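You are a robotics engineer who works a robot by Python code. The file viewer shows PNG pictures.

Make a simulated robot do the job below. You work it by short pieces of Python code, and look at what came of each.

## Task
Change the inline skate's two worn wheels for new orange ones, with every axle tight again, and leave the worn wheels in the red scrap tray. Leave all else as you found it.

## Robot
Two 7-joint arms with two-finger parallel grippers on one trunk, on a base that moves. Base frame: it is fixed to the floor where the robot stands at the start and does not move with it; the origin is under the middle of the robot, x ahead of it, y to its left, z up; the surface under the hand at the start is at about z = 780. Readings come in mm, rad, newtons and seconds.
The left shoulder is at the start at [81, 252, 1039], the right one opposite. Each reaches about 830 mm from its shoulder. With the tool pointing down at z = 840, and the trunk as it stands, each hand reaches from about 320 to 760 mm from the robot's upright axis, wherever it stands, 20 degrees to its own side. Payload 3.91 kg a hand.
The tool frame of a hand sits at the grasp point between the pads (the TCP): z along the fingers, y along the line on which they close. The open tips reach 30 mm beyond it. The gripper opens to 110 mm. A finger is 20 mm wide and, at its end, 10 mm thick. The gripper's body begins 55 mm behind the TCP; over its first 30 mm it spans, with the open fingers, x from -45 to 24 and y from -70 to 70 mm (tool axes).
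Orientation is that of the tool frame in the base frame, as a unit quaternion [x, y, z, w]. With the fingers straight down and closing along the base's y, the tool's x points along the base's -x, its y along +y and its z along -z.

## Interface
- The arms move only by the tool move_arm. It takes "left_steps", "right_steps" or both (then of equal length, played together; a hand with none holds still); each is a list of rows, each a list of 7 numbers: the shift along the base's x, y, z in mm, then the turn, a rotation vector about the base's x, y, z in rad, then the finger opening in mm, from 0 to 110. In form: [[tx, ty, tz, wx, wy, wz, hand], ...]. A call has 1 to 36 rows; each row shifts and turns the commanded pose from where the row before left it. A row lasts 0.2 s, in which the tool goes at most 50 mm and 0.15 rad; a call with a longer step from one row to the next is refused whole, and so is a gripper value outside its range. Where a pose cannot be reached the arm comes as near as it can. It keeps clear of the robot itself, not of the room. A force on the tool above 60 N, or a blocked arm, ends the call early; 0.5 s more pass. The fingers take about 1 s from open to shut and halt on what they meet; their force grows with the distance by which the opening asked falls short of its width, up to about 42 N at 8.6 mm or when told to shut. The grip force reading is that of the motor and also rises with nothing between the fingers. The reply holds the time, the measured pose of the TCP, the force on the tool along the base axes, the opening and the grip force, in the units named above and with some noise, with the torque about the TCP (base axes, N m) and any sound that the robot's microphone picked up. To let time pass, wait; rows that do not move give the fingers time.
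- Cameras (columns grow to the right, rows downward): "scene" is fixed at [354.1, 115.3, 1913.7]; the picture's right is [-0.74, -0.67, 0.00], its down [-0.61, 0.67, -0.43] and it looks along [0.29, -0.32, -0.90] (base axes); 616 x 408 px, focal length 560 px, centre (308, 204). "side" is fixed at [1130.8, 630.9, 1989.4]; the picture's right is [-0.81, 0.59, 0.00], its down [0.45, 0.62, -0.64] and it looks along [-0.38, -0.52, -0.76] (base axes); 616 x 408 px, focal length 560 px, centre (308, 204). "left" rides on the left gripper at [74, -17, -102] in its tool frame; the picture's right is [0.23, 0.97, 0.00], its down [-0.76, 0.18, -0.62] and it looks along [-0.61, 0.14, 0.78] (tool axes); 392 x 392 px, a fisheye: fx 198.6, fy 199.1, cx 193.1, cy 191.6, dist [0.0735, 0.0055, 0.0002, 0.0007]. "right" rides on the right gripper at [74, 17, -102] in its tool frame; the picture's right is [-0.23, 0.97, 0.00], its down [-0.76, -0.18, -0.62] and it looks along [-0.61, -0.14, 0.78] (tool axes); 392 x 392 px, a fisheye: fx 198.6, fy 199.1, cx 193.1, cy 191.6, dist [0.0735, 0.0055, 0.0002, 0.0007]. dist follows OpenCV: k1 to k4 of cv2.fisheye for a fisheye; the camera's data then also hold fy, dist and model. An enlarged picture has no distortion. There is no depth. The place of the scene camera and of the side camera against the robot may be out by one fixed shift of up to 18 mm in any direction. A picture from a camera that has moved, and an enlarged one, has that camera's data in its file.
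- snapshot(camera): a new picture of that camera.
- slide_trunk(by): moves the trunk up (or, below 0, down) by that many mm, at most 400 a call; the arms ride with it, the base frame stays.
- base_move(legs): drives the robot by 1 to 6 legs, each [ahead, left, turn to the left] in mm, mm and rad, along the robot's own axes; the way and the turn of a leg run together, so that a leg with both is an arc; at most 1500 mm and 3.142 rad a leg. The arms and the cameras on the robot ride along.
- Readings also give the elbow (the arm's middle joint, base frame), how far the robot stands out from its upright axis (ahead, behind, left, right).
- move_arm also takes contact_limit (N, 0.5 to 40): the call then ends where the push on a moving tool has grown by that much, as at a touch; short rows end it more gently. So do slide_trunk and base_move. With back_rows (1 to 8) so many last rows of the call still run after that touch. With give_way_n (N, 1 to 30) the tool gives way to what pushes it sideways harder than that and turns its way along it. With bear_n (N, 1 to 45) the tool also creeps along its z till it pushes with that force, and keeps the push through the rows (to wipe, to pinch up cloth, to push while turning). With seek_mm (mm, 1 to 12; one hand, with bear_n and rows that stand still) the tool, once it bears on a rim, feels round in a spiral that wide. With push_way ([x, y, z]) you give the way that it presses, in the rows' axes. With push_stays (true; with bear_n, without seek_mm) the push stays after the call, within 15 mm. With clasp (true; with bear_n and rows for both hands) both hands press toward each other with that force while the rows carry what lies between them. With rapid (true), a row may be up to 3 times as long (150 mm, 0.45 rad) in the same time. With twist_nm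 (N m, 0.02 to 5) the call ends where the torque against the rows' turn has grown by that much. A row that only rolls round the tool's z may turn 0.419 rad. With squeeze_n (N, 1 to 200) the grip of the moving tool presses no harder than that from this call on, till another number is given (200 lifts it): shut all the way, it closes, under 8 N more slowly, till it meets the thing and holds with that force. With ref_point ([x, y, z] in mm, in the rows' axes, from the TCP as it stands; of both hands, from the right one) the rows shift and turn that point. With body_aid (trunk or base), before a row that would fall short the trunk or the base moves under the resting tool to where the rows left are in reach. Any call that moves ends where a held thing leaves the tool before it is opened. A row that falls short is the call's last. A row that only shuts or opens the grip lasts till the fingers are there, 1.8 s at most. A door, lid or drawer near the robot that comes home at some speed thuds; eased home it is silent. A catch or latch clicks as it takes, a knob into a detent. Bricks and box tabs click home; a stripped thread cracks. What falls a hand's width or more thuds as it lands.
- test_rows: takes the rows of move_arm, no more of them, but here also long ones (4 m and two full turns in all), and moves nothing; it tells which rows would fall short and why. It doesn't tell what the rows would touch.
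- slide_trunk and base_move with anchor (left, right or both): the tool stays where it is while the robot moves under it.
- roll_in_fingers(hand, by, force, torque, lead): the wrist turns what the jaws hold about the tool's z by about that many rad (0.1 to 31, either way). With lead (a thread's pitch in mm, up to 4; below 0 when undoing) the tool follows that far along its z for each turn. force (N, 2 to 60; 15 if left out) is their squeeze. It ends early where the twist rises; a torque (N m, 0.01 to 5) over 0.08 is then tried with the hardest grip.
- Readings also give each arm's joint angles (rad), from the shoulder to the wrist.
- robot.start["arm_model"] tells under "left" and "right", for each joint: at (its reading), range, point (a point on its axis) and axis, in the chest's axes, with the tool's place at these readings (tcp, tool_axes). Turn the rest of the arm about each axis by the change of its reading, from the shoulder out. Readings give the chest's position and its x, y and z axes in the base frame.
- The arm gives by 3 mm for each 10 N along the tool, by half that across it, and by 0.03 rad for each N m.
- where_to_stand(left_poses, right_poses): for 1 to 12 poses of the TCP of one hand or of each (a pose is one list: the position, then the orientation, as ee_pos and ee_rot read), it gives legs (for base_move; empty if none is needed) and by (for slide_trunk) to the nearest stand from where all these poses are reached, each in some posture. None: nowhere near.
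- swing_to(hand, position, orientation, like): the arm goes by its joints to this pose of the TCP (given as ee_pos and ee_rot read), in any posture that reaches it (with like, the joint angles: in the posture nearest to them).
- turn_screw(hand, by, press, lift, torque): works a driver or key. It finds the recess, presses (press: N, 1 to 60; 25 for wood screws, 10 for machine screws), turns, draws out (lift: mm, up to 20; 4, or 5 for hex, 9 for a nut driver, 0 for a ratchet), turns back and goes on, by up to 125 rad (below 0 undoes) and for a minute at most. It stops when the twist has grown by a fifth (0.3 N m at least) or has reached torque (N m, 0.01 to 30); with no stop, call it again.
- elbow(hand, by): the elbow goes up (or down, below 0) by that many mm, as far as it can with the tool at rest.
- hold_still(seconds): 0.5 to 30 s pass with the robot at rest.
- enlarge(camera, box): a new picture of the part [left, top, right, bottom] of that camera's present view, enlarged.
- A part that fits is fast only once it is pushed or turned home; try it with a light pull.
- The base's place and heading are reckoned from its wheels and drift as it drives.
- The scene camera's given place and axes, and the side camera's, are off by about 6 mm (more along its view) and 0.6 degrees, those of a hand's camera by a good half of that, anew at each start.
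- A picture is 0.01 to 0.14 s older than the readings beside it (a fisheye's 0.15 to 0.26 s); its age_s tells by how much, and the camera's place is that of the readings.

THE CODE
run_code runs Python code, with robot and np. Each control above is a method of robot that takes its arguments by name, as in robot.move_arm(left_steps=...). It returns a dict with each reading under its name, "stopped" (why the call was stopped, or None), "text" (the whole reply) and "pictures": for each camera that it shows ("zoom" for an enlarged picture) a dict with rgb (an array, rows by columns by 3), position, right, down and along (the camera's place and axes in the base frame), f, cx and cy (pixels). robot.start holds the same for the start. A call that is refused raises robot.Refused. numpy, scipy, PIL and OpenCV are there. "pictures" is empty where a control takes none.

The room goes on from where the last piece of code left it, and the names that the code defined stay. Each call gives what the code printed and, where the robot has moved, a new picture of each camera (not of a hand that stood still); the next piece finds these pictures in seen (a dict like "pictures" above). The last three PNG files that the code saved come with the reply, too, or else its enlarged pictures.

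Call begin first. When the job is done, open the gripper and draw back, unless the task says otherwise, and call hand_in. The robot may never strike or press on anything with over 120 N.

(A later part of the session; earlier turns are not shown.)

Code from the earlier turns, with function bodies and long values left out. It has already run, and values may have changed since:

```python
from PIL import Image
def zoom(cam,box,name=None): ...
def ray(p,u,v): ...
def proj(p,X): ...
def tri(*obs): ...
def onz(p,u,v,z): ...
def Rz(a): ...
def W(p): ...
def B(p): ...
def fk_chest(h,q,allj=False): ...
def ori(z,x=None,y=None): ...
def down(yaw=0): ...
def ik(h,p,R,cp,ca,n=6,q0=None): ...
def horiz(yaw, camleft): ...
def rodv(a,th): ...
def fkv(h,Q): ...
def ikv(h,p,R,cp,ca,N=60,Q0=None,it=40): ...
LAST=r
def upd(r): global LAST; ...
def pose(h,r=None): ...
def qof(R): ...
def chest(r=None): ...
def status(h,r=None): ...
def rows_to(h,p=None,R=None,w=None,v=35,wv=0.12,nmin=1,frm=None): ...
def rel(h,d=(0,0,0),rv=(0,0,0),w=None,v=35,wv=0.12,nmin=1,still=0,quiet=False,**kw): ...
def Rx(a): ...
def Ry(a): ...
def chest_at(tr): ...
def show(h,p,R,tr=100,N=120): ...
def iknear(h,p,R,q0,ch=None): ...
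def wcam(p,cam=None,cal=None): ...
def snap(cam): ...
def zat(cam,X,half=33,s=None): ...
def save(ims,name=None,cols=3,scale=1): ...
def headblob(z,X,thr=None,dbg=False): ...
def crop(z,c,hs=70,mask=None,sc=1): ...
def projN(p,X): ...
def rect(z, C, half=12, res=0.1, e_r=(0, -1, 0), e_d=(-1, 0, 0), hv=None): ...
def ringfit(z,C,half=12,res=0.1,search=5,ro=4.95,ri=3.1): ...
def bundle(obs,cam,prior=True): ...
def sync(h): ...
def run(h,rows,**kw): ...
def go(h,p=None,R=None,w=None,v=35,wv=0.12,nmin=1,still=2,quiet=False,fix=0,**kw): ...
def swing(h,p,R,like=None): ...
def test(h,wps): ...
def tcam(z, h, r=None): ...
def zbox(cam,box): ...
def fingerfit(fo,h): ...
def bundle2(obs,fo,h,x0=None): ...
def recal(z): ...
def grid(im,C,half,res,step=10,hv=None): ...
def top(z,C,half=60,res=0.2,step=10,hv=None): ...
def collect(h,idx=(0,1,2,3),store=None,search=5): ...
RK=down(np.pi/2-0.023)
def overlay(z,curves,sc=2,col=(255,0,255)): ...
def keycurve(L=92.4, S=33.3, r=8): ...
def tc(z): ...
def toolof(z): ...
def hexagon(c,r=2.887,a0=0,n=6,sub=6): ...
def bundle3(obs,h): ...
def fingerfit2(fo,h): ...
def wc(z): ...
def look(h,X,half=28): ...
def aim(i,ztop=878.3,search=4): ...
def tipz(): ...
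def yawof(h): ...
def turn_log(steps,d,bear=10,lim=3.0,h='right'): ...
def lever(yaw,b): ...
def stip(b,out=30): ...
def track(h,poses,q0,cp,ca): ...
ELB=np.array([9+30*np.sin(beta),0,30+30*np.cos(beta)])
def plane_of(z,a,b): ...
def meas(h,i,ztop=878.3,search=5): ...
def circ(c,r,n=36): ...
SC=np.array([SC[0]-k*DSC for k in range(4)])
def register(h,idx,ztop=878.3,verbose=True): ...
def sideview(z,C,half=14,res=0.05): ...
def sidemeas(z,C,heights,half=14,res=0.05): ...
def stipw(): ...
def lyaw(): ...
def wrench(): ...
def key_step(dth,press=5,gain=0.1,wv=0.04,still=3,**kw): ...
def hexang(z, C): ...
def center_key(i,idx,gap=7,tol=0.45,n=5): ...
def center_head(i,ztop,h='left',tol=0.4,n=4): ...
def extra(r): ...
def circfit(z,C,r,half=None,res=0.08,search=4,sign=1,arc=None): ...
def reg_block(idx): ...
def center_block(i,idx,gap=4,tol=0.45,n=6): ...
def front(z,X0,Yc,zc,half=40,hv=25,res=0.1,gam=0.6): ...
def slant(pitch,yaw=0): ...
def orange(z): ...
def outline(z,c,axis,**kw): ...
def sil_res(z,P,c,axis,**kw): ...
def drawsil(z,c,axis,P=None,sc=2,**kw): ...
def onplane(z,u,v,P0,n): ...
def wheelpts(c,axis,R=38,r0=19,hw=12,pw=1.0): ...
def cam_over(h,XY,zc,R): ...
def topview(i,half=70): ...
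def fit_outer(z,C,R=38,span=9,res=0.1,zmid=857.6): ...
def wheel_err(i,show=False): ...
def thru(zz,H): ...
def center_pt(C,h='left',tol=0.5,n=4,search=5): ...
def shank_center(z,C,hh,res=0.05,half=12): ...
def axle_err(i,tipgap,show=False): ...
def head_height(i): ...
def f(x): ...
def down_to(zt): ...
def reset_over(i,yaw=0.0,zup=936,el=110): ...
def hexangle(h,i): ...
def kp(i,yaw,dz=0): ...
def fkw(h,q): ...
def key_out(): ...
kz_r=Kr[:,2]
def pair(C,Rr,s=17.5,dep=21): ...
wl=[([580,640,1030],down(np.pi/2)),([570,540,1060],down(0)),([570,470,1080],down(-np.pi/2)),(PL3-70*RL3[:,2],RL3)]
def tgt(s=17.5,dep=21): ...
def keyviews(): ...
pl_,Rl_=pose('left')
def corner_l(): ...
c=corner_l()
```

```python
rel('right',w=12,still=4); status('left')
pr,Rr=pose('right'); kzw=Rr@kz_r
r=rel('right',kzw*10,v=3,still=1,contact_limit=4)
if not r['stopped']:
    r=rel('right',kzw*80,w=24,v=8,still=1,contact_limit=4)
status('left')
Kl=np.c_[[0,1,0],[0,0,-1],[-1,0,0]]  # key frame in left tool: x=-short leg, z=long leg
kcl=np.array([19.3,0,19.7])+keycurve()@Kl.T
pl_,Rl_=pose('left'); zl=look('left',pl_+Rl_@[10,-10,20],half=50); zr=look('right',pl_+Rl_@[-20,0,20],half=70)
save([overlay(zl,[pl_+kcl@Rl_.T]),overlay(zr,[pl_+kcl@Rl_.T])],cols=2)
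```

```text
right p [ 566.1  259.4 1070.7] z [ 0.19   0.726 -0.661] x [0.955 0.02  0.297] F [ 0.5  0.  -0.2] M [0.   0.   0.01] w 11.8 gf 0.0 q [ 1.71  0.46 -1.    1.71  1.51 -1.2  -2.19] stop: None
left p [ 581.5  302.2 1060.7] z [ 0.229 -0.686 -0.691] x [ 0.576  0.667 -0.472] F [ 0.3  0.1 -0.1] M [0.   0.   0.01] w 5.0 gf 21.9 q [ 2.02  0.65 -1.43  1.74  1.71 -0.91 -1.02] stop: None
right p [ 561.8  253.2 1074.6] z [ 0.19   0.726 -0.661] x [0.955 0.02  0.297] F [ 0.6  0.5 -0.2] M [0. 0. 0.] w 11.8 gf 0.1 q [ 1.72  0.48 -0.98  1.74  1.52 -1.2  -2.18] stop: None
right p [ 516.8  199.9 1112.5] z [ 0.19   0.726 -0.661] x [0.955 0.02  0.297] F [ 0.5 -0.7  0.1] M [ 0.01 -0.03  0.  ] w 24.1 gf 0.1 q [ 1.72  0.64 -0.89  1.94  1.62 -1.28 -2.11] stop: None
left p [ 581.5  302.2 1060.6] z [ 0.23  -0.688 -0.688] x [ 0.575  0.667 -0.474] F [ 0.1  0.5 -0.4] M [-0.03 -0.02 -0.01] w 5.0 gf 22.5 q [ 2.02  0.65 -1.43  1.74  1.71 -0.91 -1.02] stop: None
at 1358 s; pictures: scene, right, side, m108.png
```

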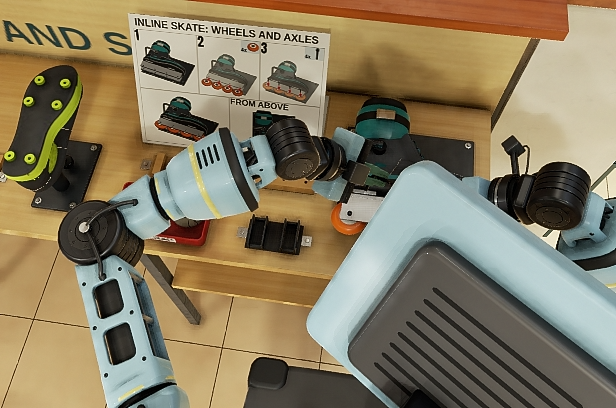

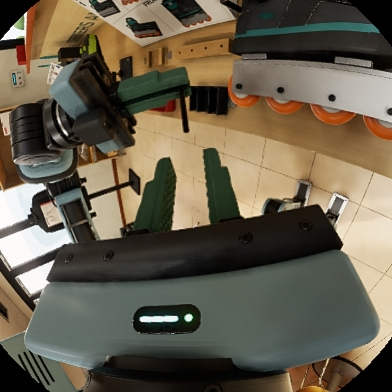

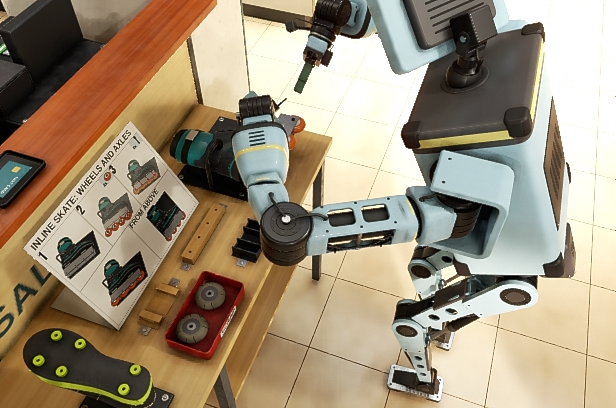

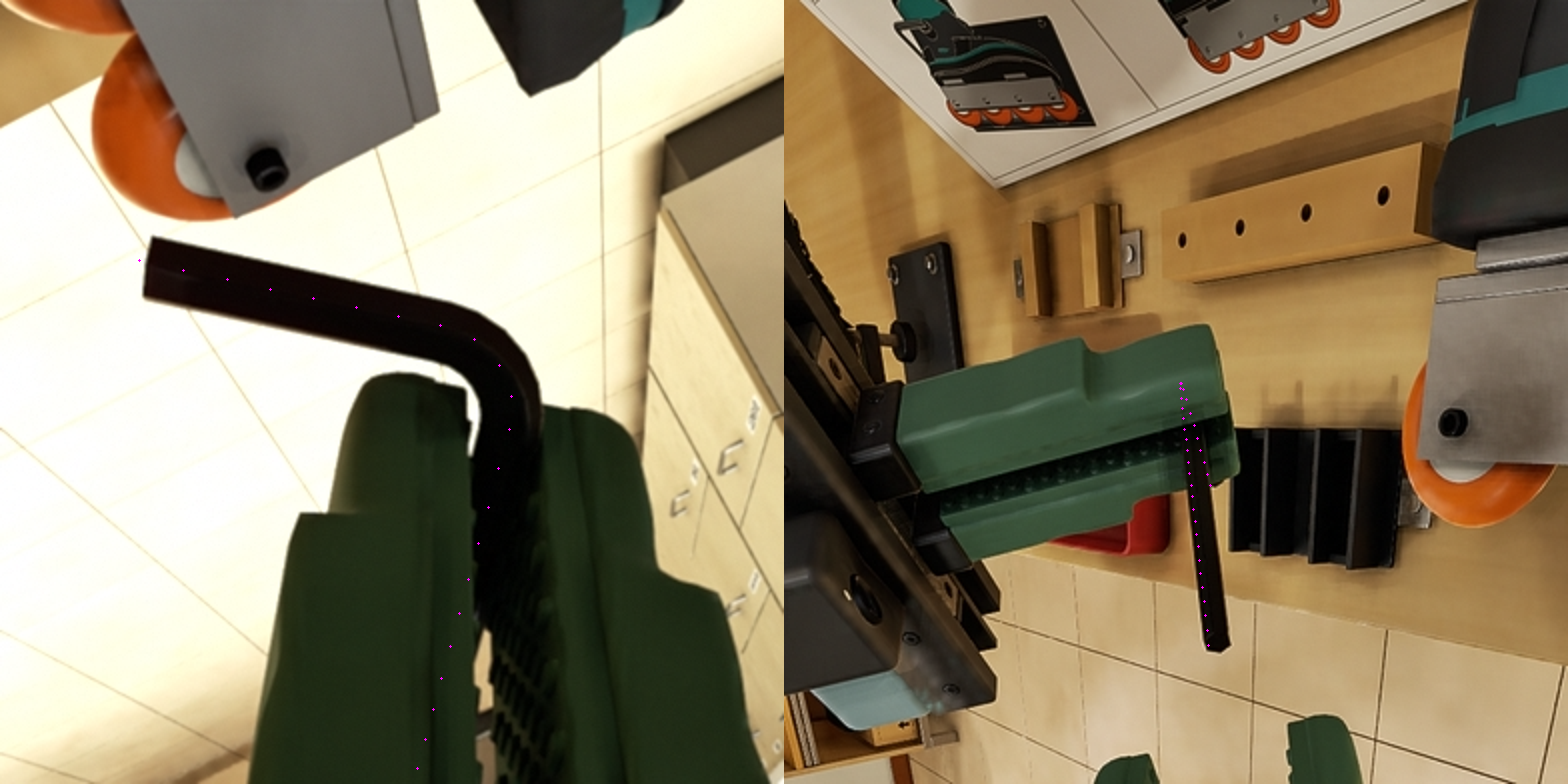

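```python
for p_,R_ in wl[::-1]:
    r=go('left',p_,R_,wv=0.1,v=25)
    if r['stopped'] or np.linalg.norm(pose('left')[0]-p_)>8: break
print(iknear('left',[686,717,819],RK,LAST['left_joint angles']))
print(iknear('left',[686,717-150,819],RK,LAST['left_joint angles']))
print(LAST['robot x, y, heading'],LAST['stands out'])
```

```text
left p [ 570.9  354.  1107.7] z [ 0.217 -0.692 -0.689] x [ 0.581  0.659 -0.478] F [-0.7 -0.1  0.6] M [-0.04 -0.04  0.  ] w 5.0 gf 21.8 q [ 2.05  0.78 -1.35  1.78  1.84 -1.01 -1.1 ] stop: None
left p [ 571.1  470.8 1076.8] z [-0.002 -0.001 -1.   ] x [-0.     1.    -0.001] F [-0.   0.9 -0.4] M [-0.03 -0.01  0.01] w 5.0 gf 22.2 q [ 2.32  0.66 -1.66  1.56  1.81 -1.67 -0.65] stop: None
left p [ 570.6  542.3 1060.4] z [-0.003 -0.004 -1.   ] x [-1.     0.     0.003] F [ 0.8  0.9 -0.5] M [-0.03  0.04 -0.01] w 5.0 gf 21.7 q [ 2.38  0.82 -1.78  1.6   1.82 -1.61  0.78] stop: None
left p [ 579.   642.1 1030. ] z [ 0.003  0.003 -1.   ] x [ 0.002 -1.    -0.003] F [-0.3  0.6 -0.9] M [-0.02  0.02  0.02] w 5.0 gf 21.8 q [ 2.44  0.96 -1.94  1.51  1.8  -1.55  2.11] stop: None
(np.float64(0.3886952402886371), array([ 1.804,  0.539, -1.556,  0.424,  1.583, -1.354,  1.454]), array([ 389.919,  659.186, 1074.782]))
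(np.float64(0.6623704230801957), array([ 1.828,  0.499, -1.621,  0.836,  1.537, -1.345,  1.917]), array([ 396.122,  647.05 , 1078.876]))
[241.1, 132.9, -1.001] [603.0, 289.0, 582.0, 510.0]
at 1370 s; pictures: scene, left, side
```

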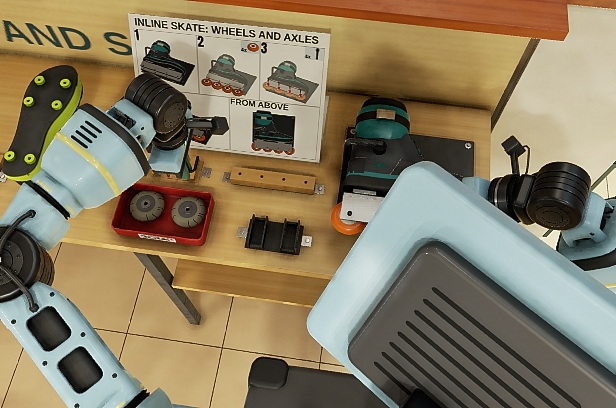

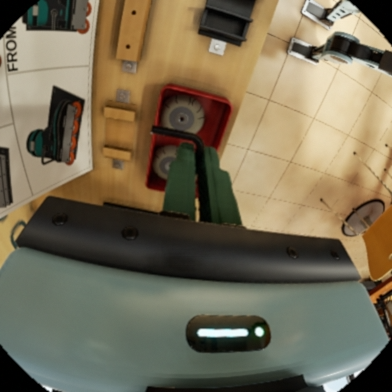

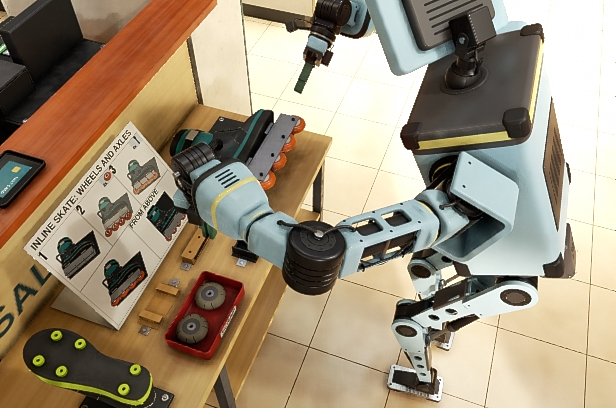

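```python
go('left',[580,540,1030],down(np.pi/2))
r=upd(robot.base_move(legs=[[0,150,0]])); print(r['stopped'],r['robot x, y, heading']); sync('left'); sync('right')
status('left'); status('right')
test('left',[([680,717,900],RK),([686,717,819],RK),([686,748,817],RK)])
go('left',[660,730,930],RK,v=20,still=3)
z=look('left',[700,735,795],half=70); zc1=z
save([top(z,[700,735,795.5],half=70,res=0.16), z['rgb']],cols=2)
```

```text
left p [ 580.6  543.6 1029.1] z [ 0.002  0.001 -1.   ] x [ 0.002 -1.    -0.001] F [-0.2 -0.7 -0.8] M [-0.03 -0.01  0.01] w 5.0 gf 22.3 q [ 2.42  0.79 -1.91  1.58  1.84 -1.51  2.33] stop: None
None [359.7, 208.3, -1.005]
left p [ 583.6  690.  1029.8] z [ 0.  0. -1.] x [-0.004 -1.     0.   ] F [ 0.3 -0.7  0.1] M [-0.01  0.01  0.01] w 5.0 gf 22.4 q [ 2.42  0.79 -1.91  1.58  1.84 -1.51  2.33] stop: None
right p [ 519.3  345.7 1112.9] z [ 0.192  0.724 -0.663] x [0.956 0.017 0.295] F [ 0.1 -0.2 -0.7] M [ 0.01 -0.01  0.01] w 24.1 gf 0.0 q [ 1.74  0.64 -0.9   1.94  1.63 -1.27 -2.1 ] stop: None
every row is in reach
left p [660.8 732.5 928.8] z [ 0.006 -0.002 -1.   ] x [-0.019 -1.     0.002] F [0.7 0.6 0.2] M [-0.04  0.04 -0.01] w 5.0 gf 22.2 q [ 2.16  0.67 -1.92  1.17  1.78 -1.36  2.04] stop: None
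at 1375 s; pictures: scene, right, left, side, m109.png
```

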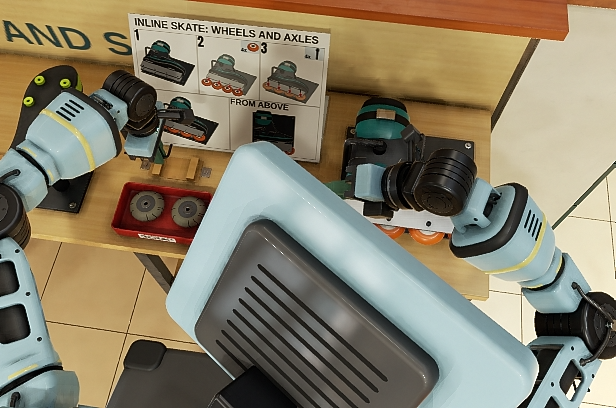

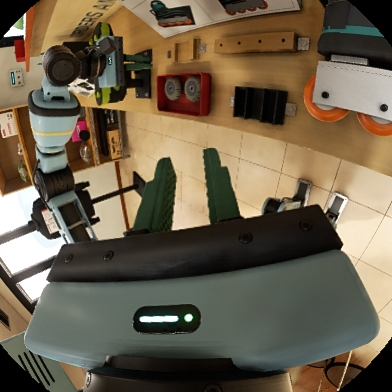

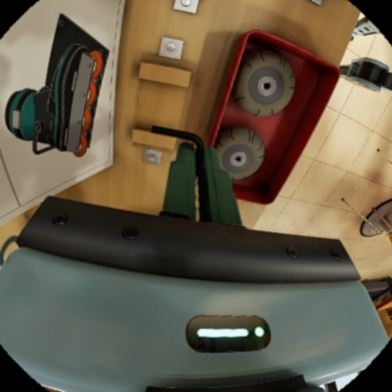

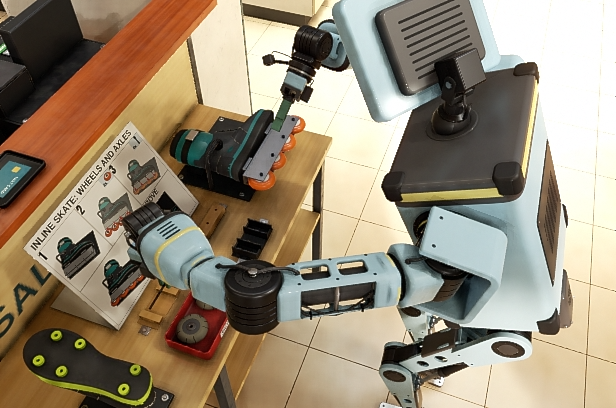

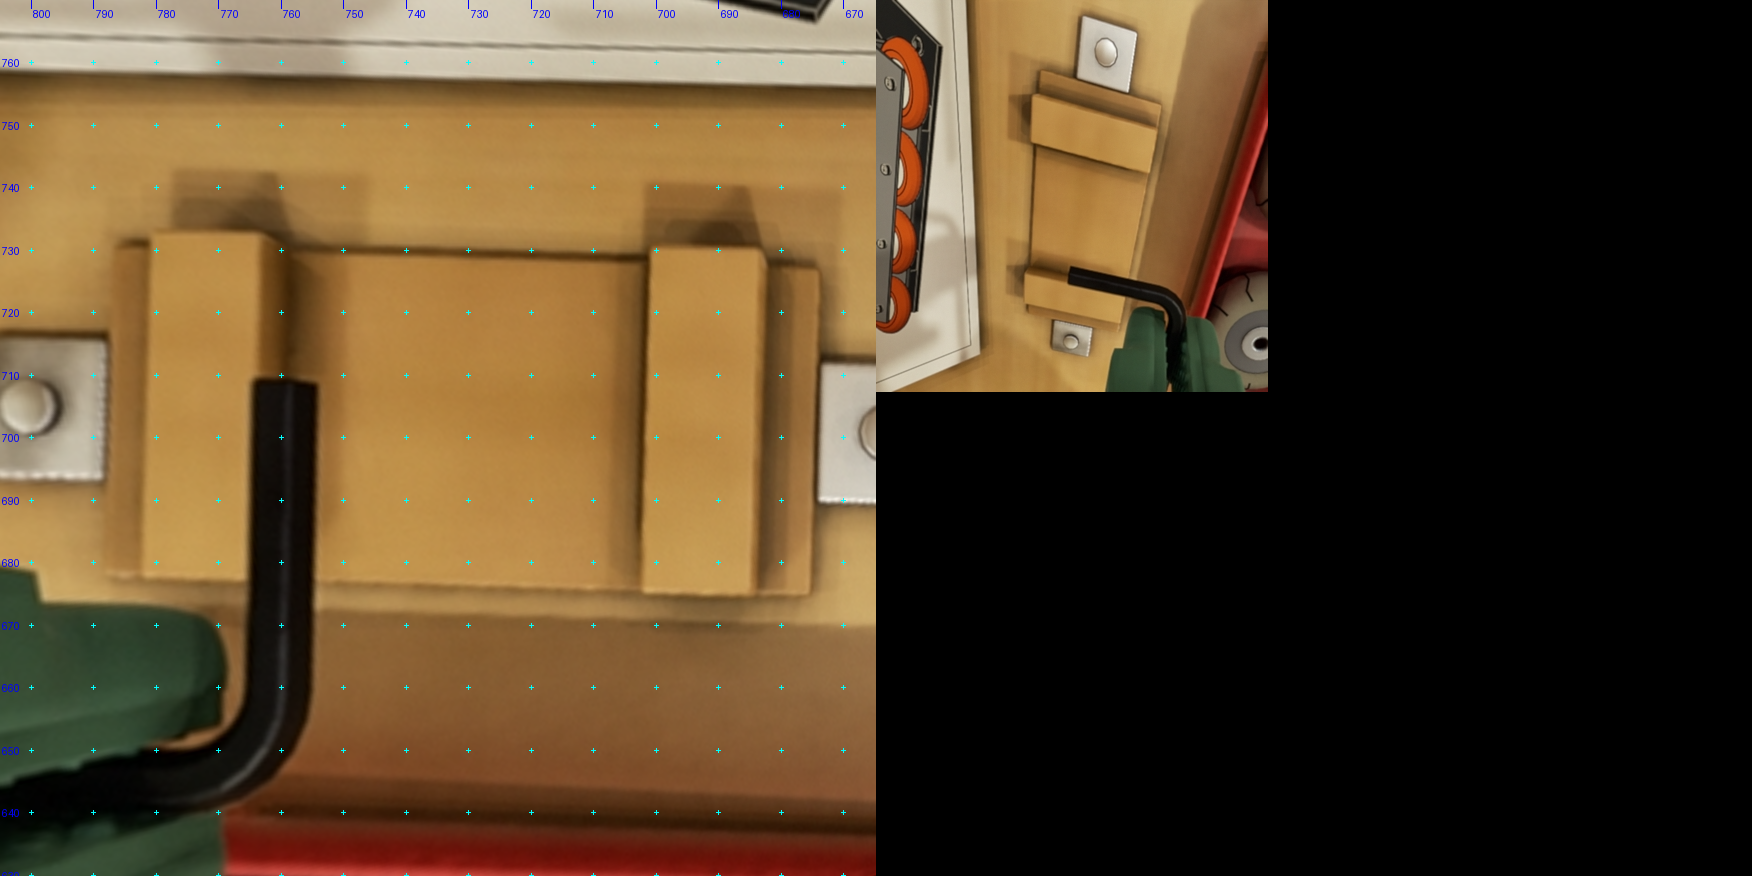

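```python
go('left',[688,717,880],RK,v=15,contact_limit=6)
go('left',[688,717,836],RK,v=8,still=3,contact_limit=5)
z=look('left',[700,705,800],half=50); zc2=z
pl_,Rl_=pose('left'); kcl=np.array([19.3,0.4,20.2])+keycurve()@Kl.T; kw=pl_+kcl@Rl_.T; foot=kw.copy(); foot[:,2]=795.5
save([top(z,[700,705,795.5],half=35,res=0.09), overlay(z,[kw,foot])],cols=2); print(kw[[0,21,-1]])
```

```text
left p [687.8 718.  877.9] z [ 0.004 -0.001 -1.   ] x [-0.019 -1.     0.001] F [ 0.8 -0.2  1. ] M [ 0.01 -0.02  0.01] w 5.0 gf 21.9 q [ 2.03  0.54 -1.9   0.94  1.77 -1.31  1.96] stop: None
left p [688.5 717.4 836.5] z [ 0.004 -0.001 -1.   ] x [-0.019 -1.     0.001] F [-0.5  1.2  0. ] M [ 0.01 -0.03 -0.04] w 5.0 gf 21.4 q [ 1.99  0.51 -1.94  0.91  1.79 -1.24  1.94] stop: None
[[687.949 706.057 816.311]
 [689.522 790.442 816.216]
 [721.094 697.437 816.448]]
at 1381 s; pictures: scene, left, side, m110.png
```

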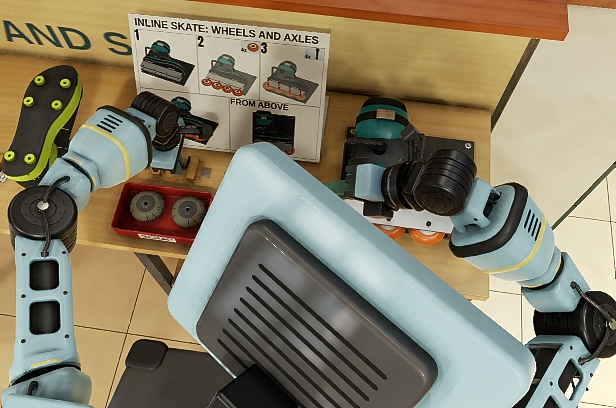

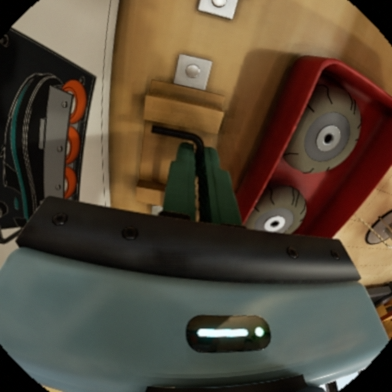

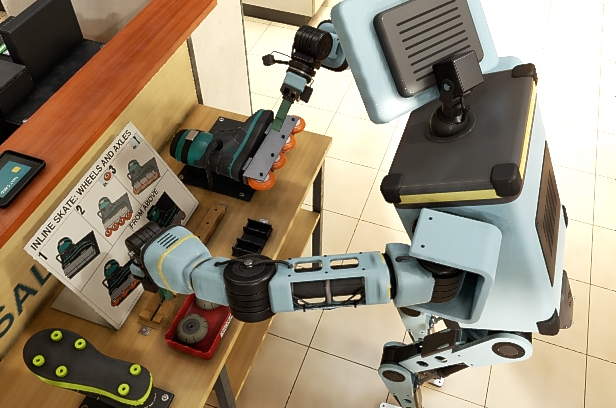

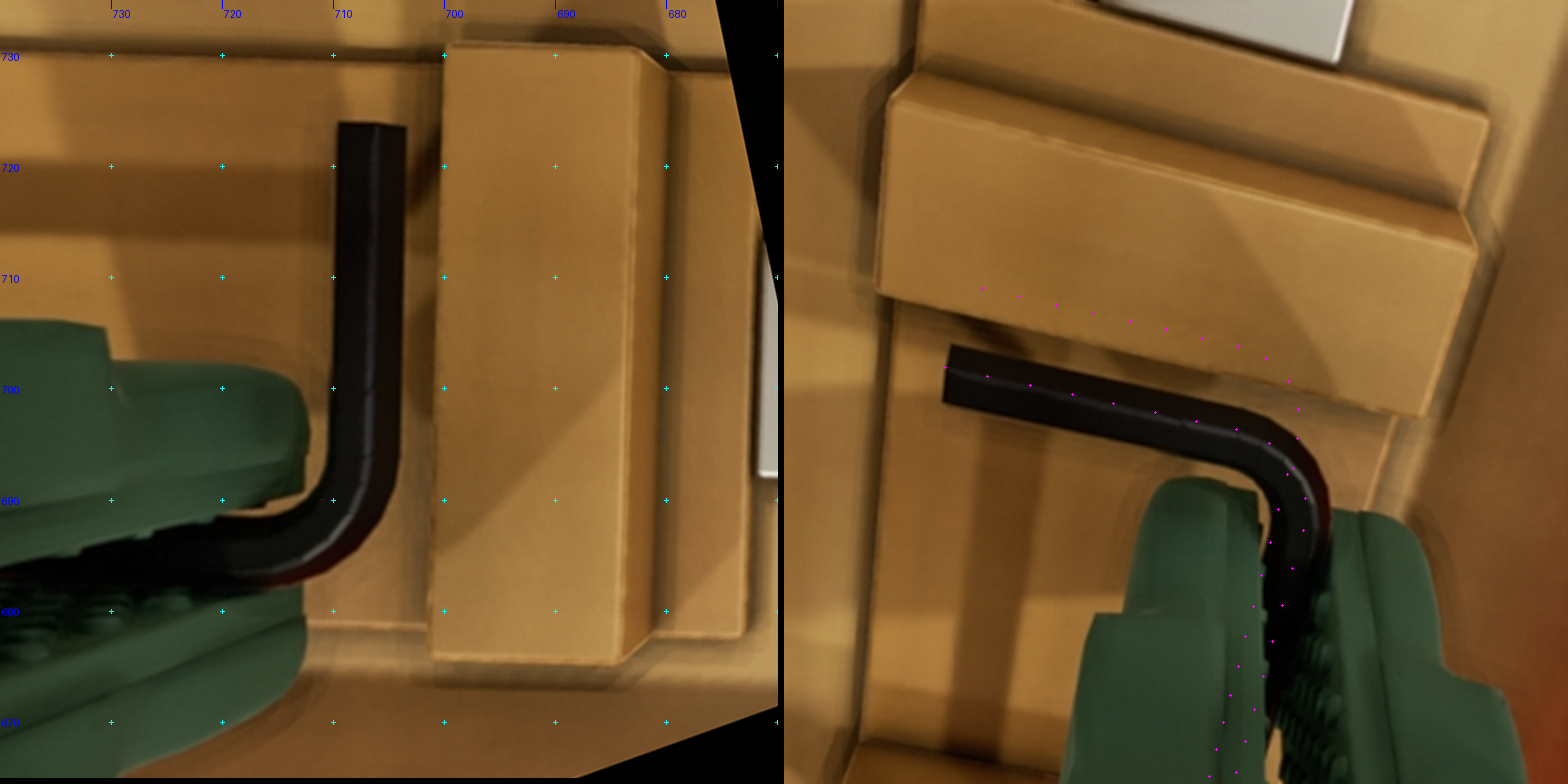

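```python
rel('left',[0,-1.6,-12],v=3,still=2,contact_limit=3)
pl_,Rl_=pose('left'); print((pl_+kcl@Rl_.T)[[0,21,-1]])
r=rel('left',[0,0,-8],v=0.7,contact_limit=2.5)
rel('left',still=3)
pl_,Rl_=pose('left'); kw=pl_+kcl@Rl_.T; print(kw[[0,21,-1]])
z=look('left',[700,705,800],half=50); z2=zoom('side',[120,260,220,350]); z3=zoom('scene',[130,120,230,200])
save([top(z,[700,705,798],half=35,res=0.1), Image.fromarray(z2['rgb']).resize((600,540)), Image.fromarray(z3['rgb']).resize((600,480))],cols=2)
```

```text
left p [688.3 716.  823.5] z [ 0.004 -0.001 -1.   ] x [-0.019 -1.     0.001] F [-0.6 -0.8 -0.5] M [ 0.    0.02 -0.03] w 5.0 gf 22.4 q [ 1.96  0.5  -1.94  0.88  1.78 -1.23  1.93] stop: None
[[687.718 704.643 803.311]
 [689.291 789.029 803.216]
 [720.863 696.024 803.448]]
STOPPED stopped in row 10 (left hand): the force on the tool changed by as much as was asked; the commanded pose now lies on the row's line, as far along as the tool got
left p [689.1 714.7 819.5] z [ 0.004 -0.001 -1.   ] x [-0.019 -1.     0.001] F [ 0.8  0.6 -0.7] M [-0.03  0.01  0.01] w 5.0 gf 22.1 q [ 1.96  0.49 -1.93  0.87  1.78 -1.22  1.93] stop: stopped in row 10 (left hand): the force on the tool changed by as much as was asked; the commanded pose now lies on the row's line, as far along as the tool got
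left p [688.  714.  819.4] z [ 0.004 -0.001 -1.   ] x [-0.019 -1.     0.001] F [-0.   1.2 -1.1] M [-0.01 -0.01  0.01] w 5.0 gf 21.9 q [ 1.96  0.49 -1.93  0.87  1.78 -1.22  1.93] stop: None
[[687.455 702.648 799.211]
 [689.028 787.033 799.116]
 [720.6   694.029 799.348]]
at 1386 s; pictures: scene, left, side, m111.png
```

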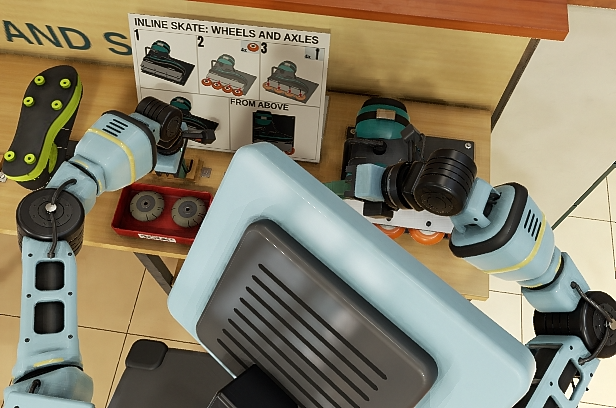

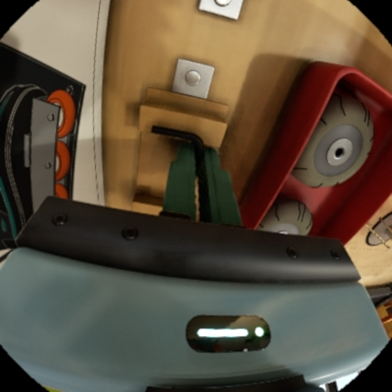

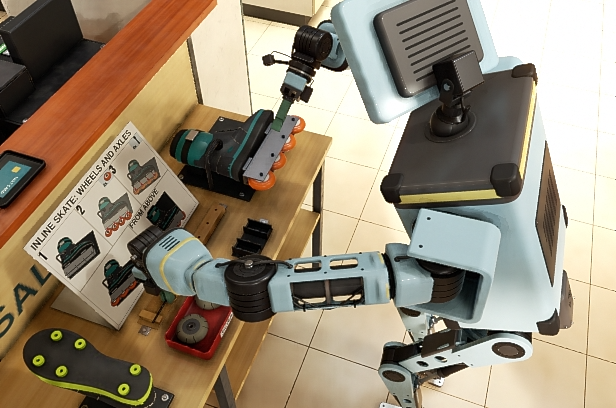

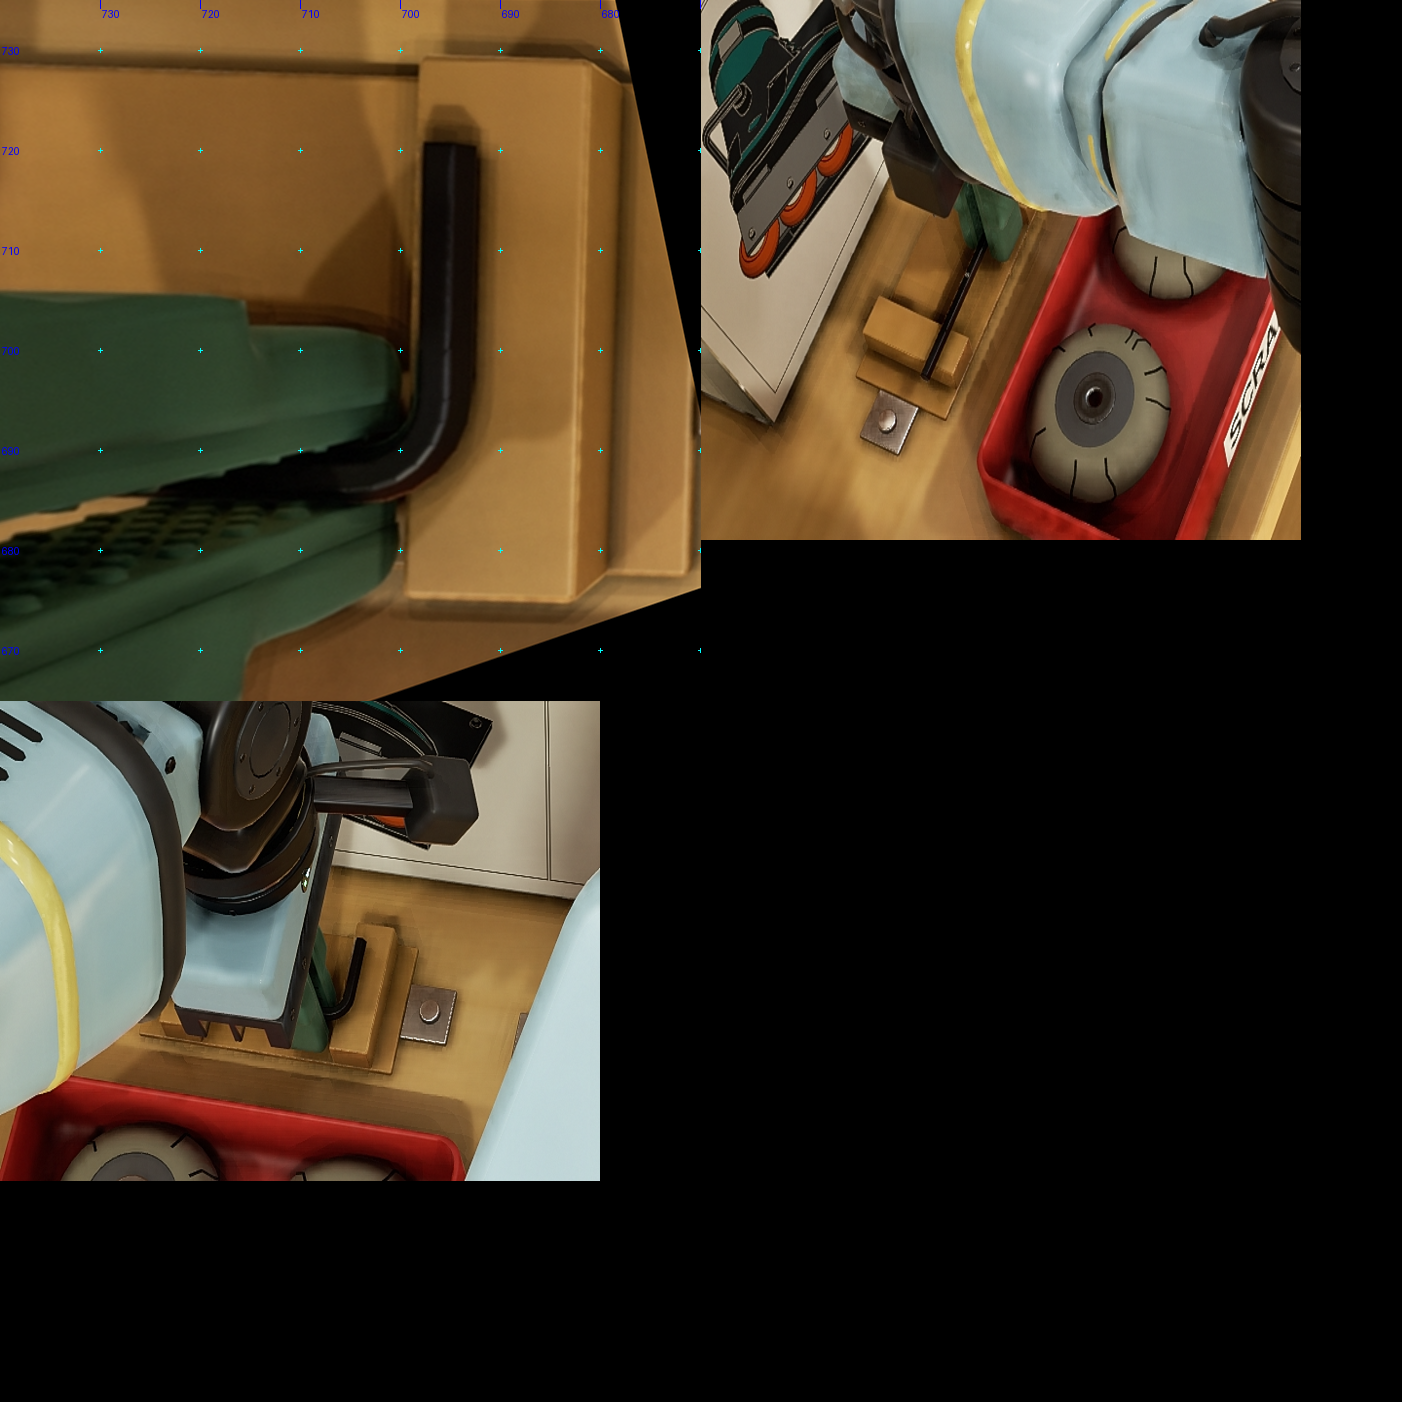

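```python
for k in range(6):
    r=rel('left',[0,0,-0.6],v=0.6,still=3)
    f=W(r['left_mean force']); print(f.round(1))
    if f[2]>0.7: break
rel('left',w=14,still=4)
r=rel('left',[0,0.5,14],v=3,still=1,contact_limit=4)
if not r['stopped']: rel('left',[0,0,60],w=30,v=12,still=2)
rel('left',[-25,15,30],w=60,v=15,still=2)
z=look('left',[700,735,795],half=70)
s0=robot.start['pictures']['scene']['rgb']; z3=zoom('scene',[130,130,230,200])
save([top(z,[700,735,798],half=65,res=0.16), Image.fromarray(s0[130:200,130:230]).resize((700,490),Image.BICUBIC), Image.fromarray(z3['rgb']).resize((700,490))],cols=2)
```

```text
left p [688.  714.  819.4] z [ 0.004 -0.001 -1.   ] x [-0.019 -1.     0.001] F [ 0.4 -0.6  0.8] M [ 0.04 -0.    0.01] w 5.0 gf 22.4 q [ 1.96  0.49 -1.93  0.87  1.78 -1.22  1.93] stop: None
[ 0.  -0.1 -0.1]
left p [688.  714.  819.4] z [ 0.006 -0.002 -1.   ] x [-0.019 -1.     0.002] F [0.2 0.2 2.8] M [-0.02 -0.03  0.04] w 5.0 gf 21.9 q [ 1.95  0.49 -1.93  0.87  1.78 -1.22  1.93] stop: None
[-0.   0.8  2.6]
left p [688.4 713.7 817.6] z [ 0.006 -0.002 -1.   ] x [-0.019 -1.     0.002] F [-0.2 -0.3  0.8] M [ 0.02 -0.    0.  ] w 13.9 gf 0.1 q [ 1.95  0.49 -1.93  0.87  1.78 -1.22  1.93] stop: None
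left p [687.3 715.1 832.3] z [ 0.006 -0.002 -1.   ] x [-0.019 -1.     0.002] F [ 0.4  0.3 -0.3] M [-0.01 -0.01  0.03] w 13.9 gf 0.0 q [ 1.98  0.51 -1.92  0.9   1.78 -1.24  1.94] stop: None
left p [687.3 713.5 893.2] z [ 0.006 -0.002 -1.   ] x [-0.019 -1.     0.002] F [ 0.2 -0.1  0.3] M [-0.01 -0.01 -0.02] w 29.8 gf 0.0 q [ 2.08  0.55 -1.89  0.98  1.77 -1.34  1.98] stop: None
left p [661.4 729.2 922.6] z [ 0.006 -0.002 -1.   ] x [-0.021 -1.     0.002] F [ 1.1 -0.6  0.1] M [ 0.01 -0.01 -0.02] w 60.0 gf 0.0 q [ 2.17  0.67 -1.92  1.17  1.77 -1.36  2.05] stop: None
at 1393 s; pictures: scene, left, side, m112.png
```

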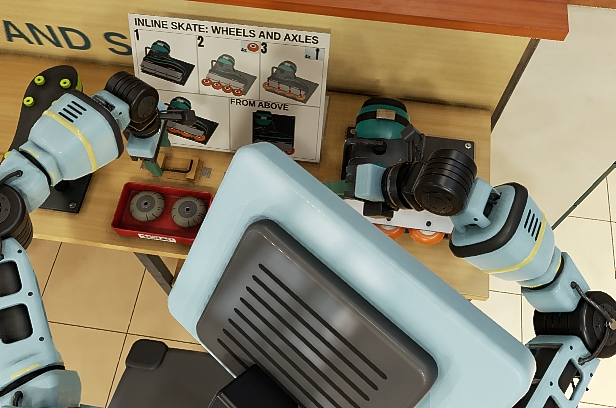

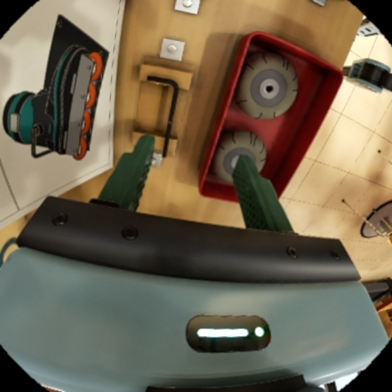

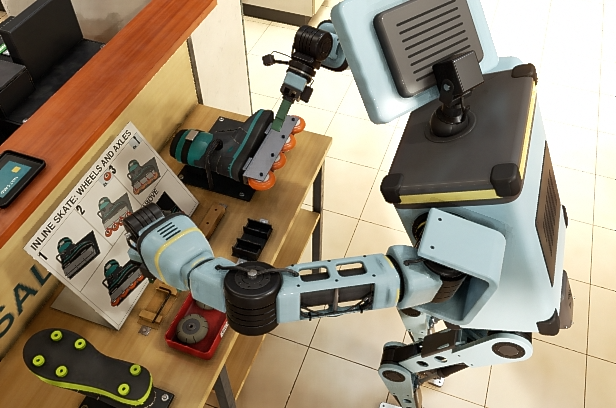

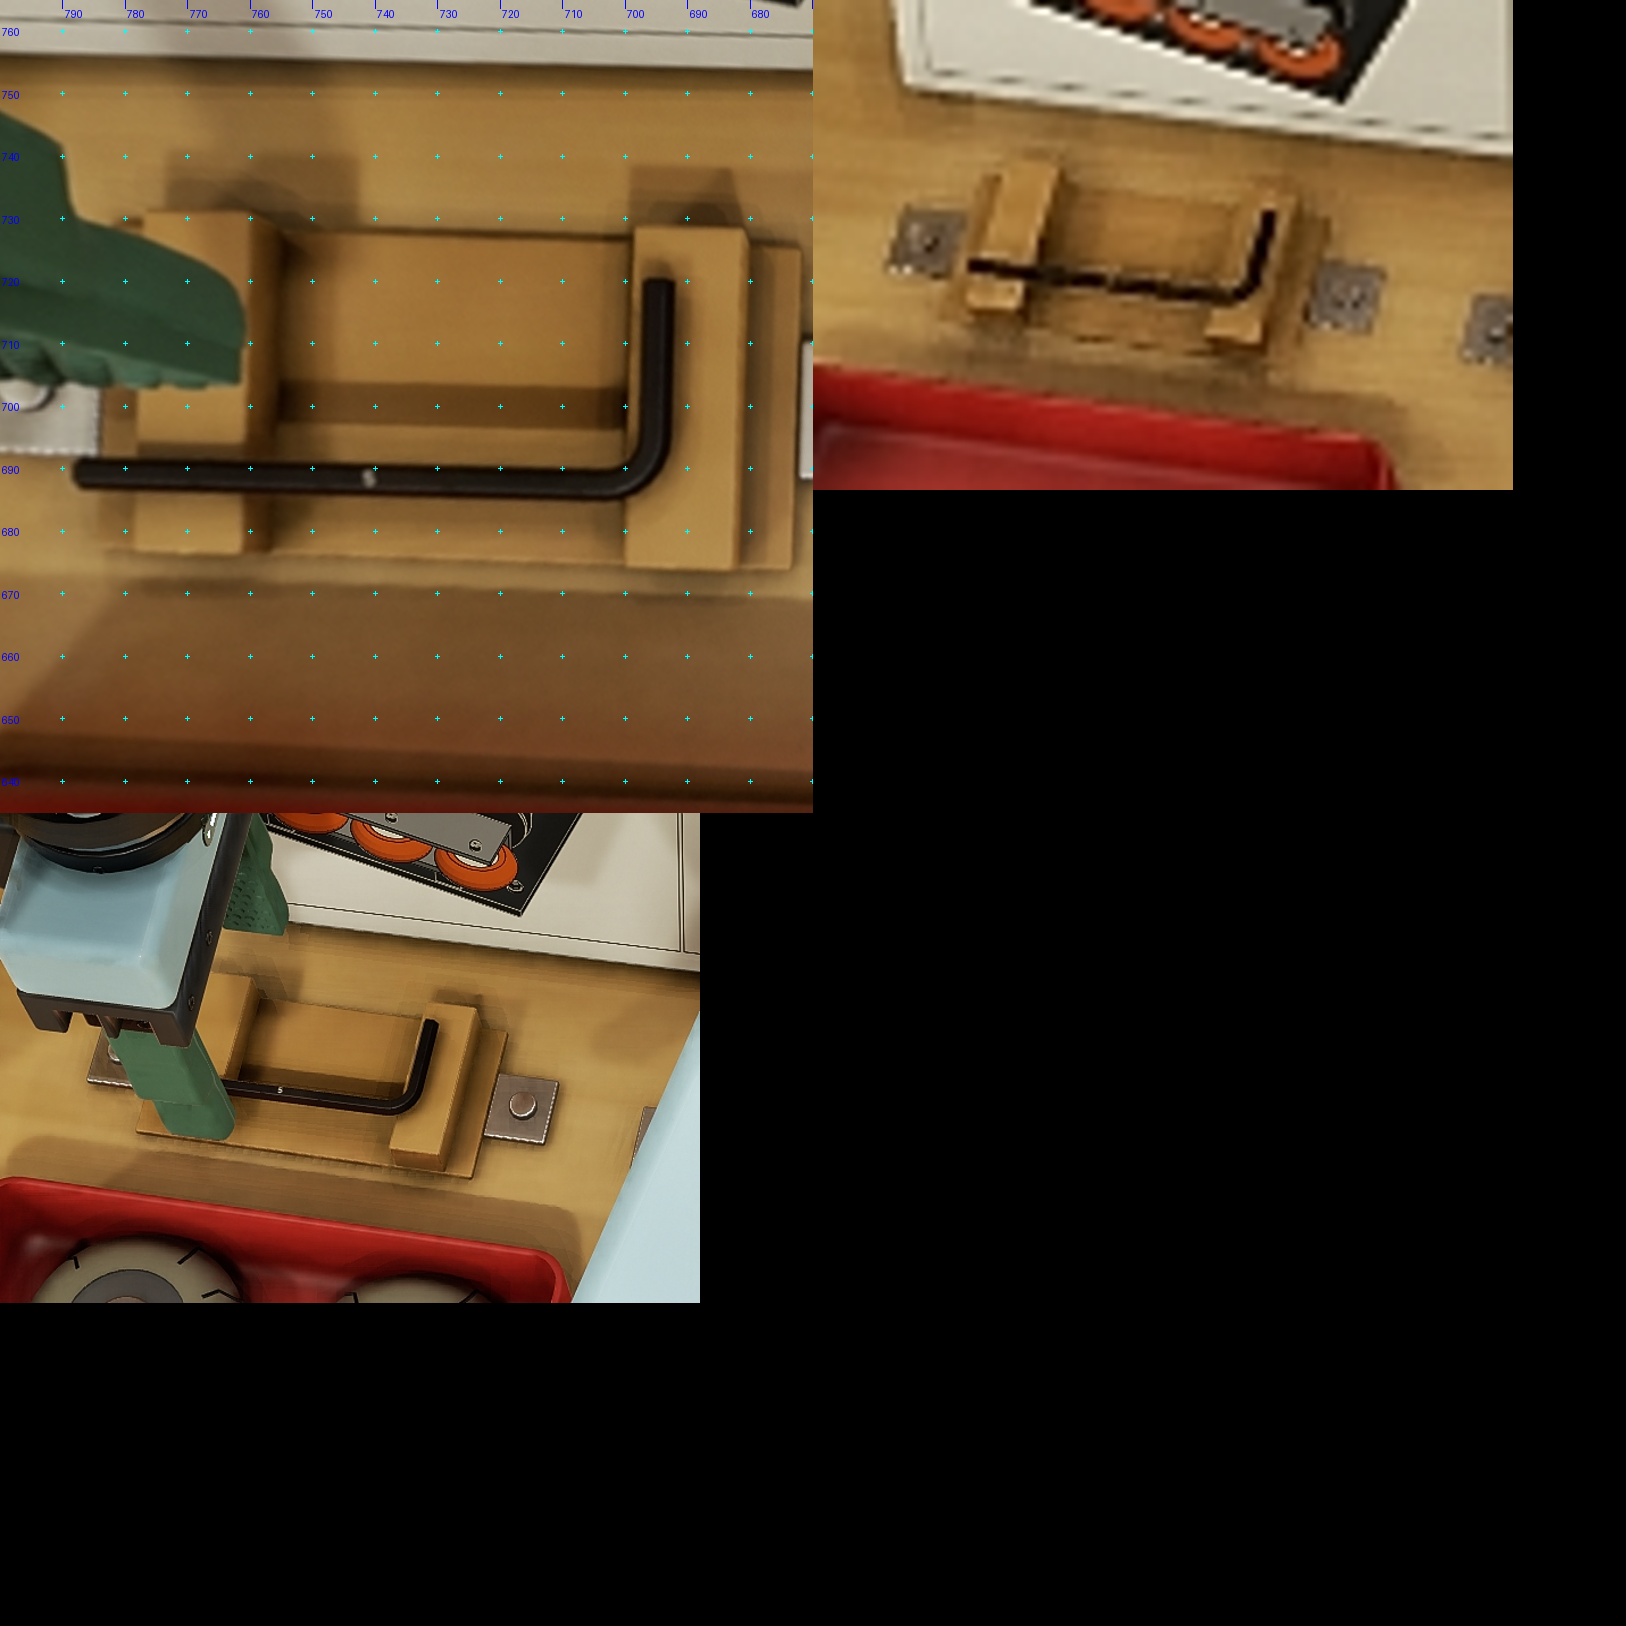

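```python
go('left',[560,690,1030],down(np.pi/2),w=80)
print(test('right',[([470,230,1030],lever(0.3,0.7)),([470,210,930],lever(0.2,0.45))])['text'])
r=go('right',[470,230,1030],lever(0.3,0.7),w=80)
if not r['stopped']: go('right',[470,210,930],lever(0.2,0.45),w=80,still=3)
ims=[look('right',SC[i]+[-10,0,-15],half=36)['rgb'] for i in range(4)]
ims+= [look('left',[576,730,790],half=75)['rgb'], look('right',[590,210,860],half=130)['rgb']]
save(ims,cols=3,scale=1.5)
```

```text
left p [ 557.2  690.5 1030.1] z [ 0.003  0.003 -1.   ] x [-0.002 -1.    -0.003] F [-0.2  1.2 -0.2] M [-0.03  0.01 -0.02] w 79.8 gf 0.0 q [ 2.36  0.85 -1.86  1.7   1.79 -1.52  2.4 ] stop: None
right hand would fall short: row 1, 2 (row 1: joint 4 at its end (1 is at the shoulder); short by 5.0 mm and 0.017 rad; another posture of the arm reaches the last pose; with body_aid the robot looks for a place from which the rows are in reach)
right hand would fall short: row 1, 2 (row 1: joint 4 at its end (1 is at the shoulder); short by 5.0 mm and 0.017 rad; another posture of the arm reaches the last pose; with body_aid the robot looks for a place from which the rows are in reach)
right p [ 471.5  235.9 1032.9] z [ 0.713  0.239 -0.659] x [0.633 0.183 0.752] F [ 0.4 -0.1  0.1] M [0.01 0.01 0.  ] w 79.6 gf 0.1 q [ 1.61  0.99 -1.11  2.51  0.78 -1.4  -2.03] stop: None
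right p [ 473.   235.4 1028.2] z [ 0.722  0.243 -0.648] x [0.623 0.182 0.761] F [ 0.2  0.5 -0.3] M [ 0.01 -0.01  0.03] w 79.6 gf 0.0 q [ 1.59  1.   -1.12  2.51  0.75 -1.39 -2.03] stop: None
at 1397 s; pictures: scene, right, left, side, m113.png
```

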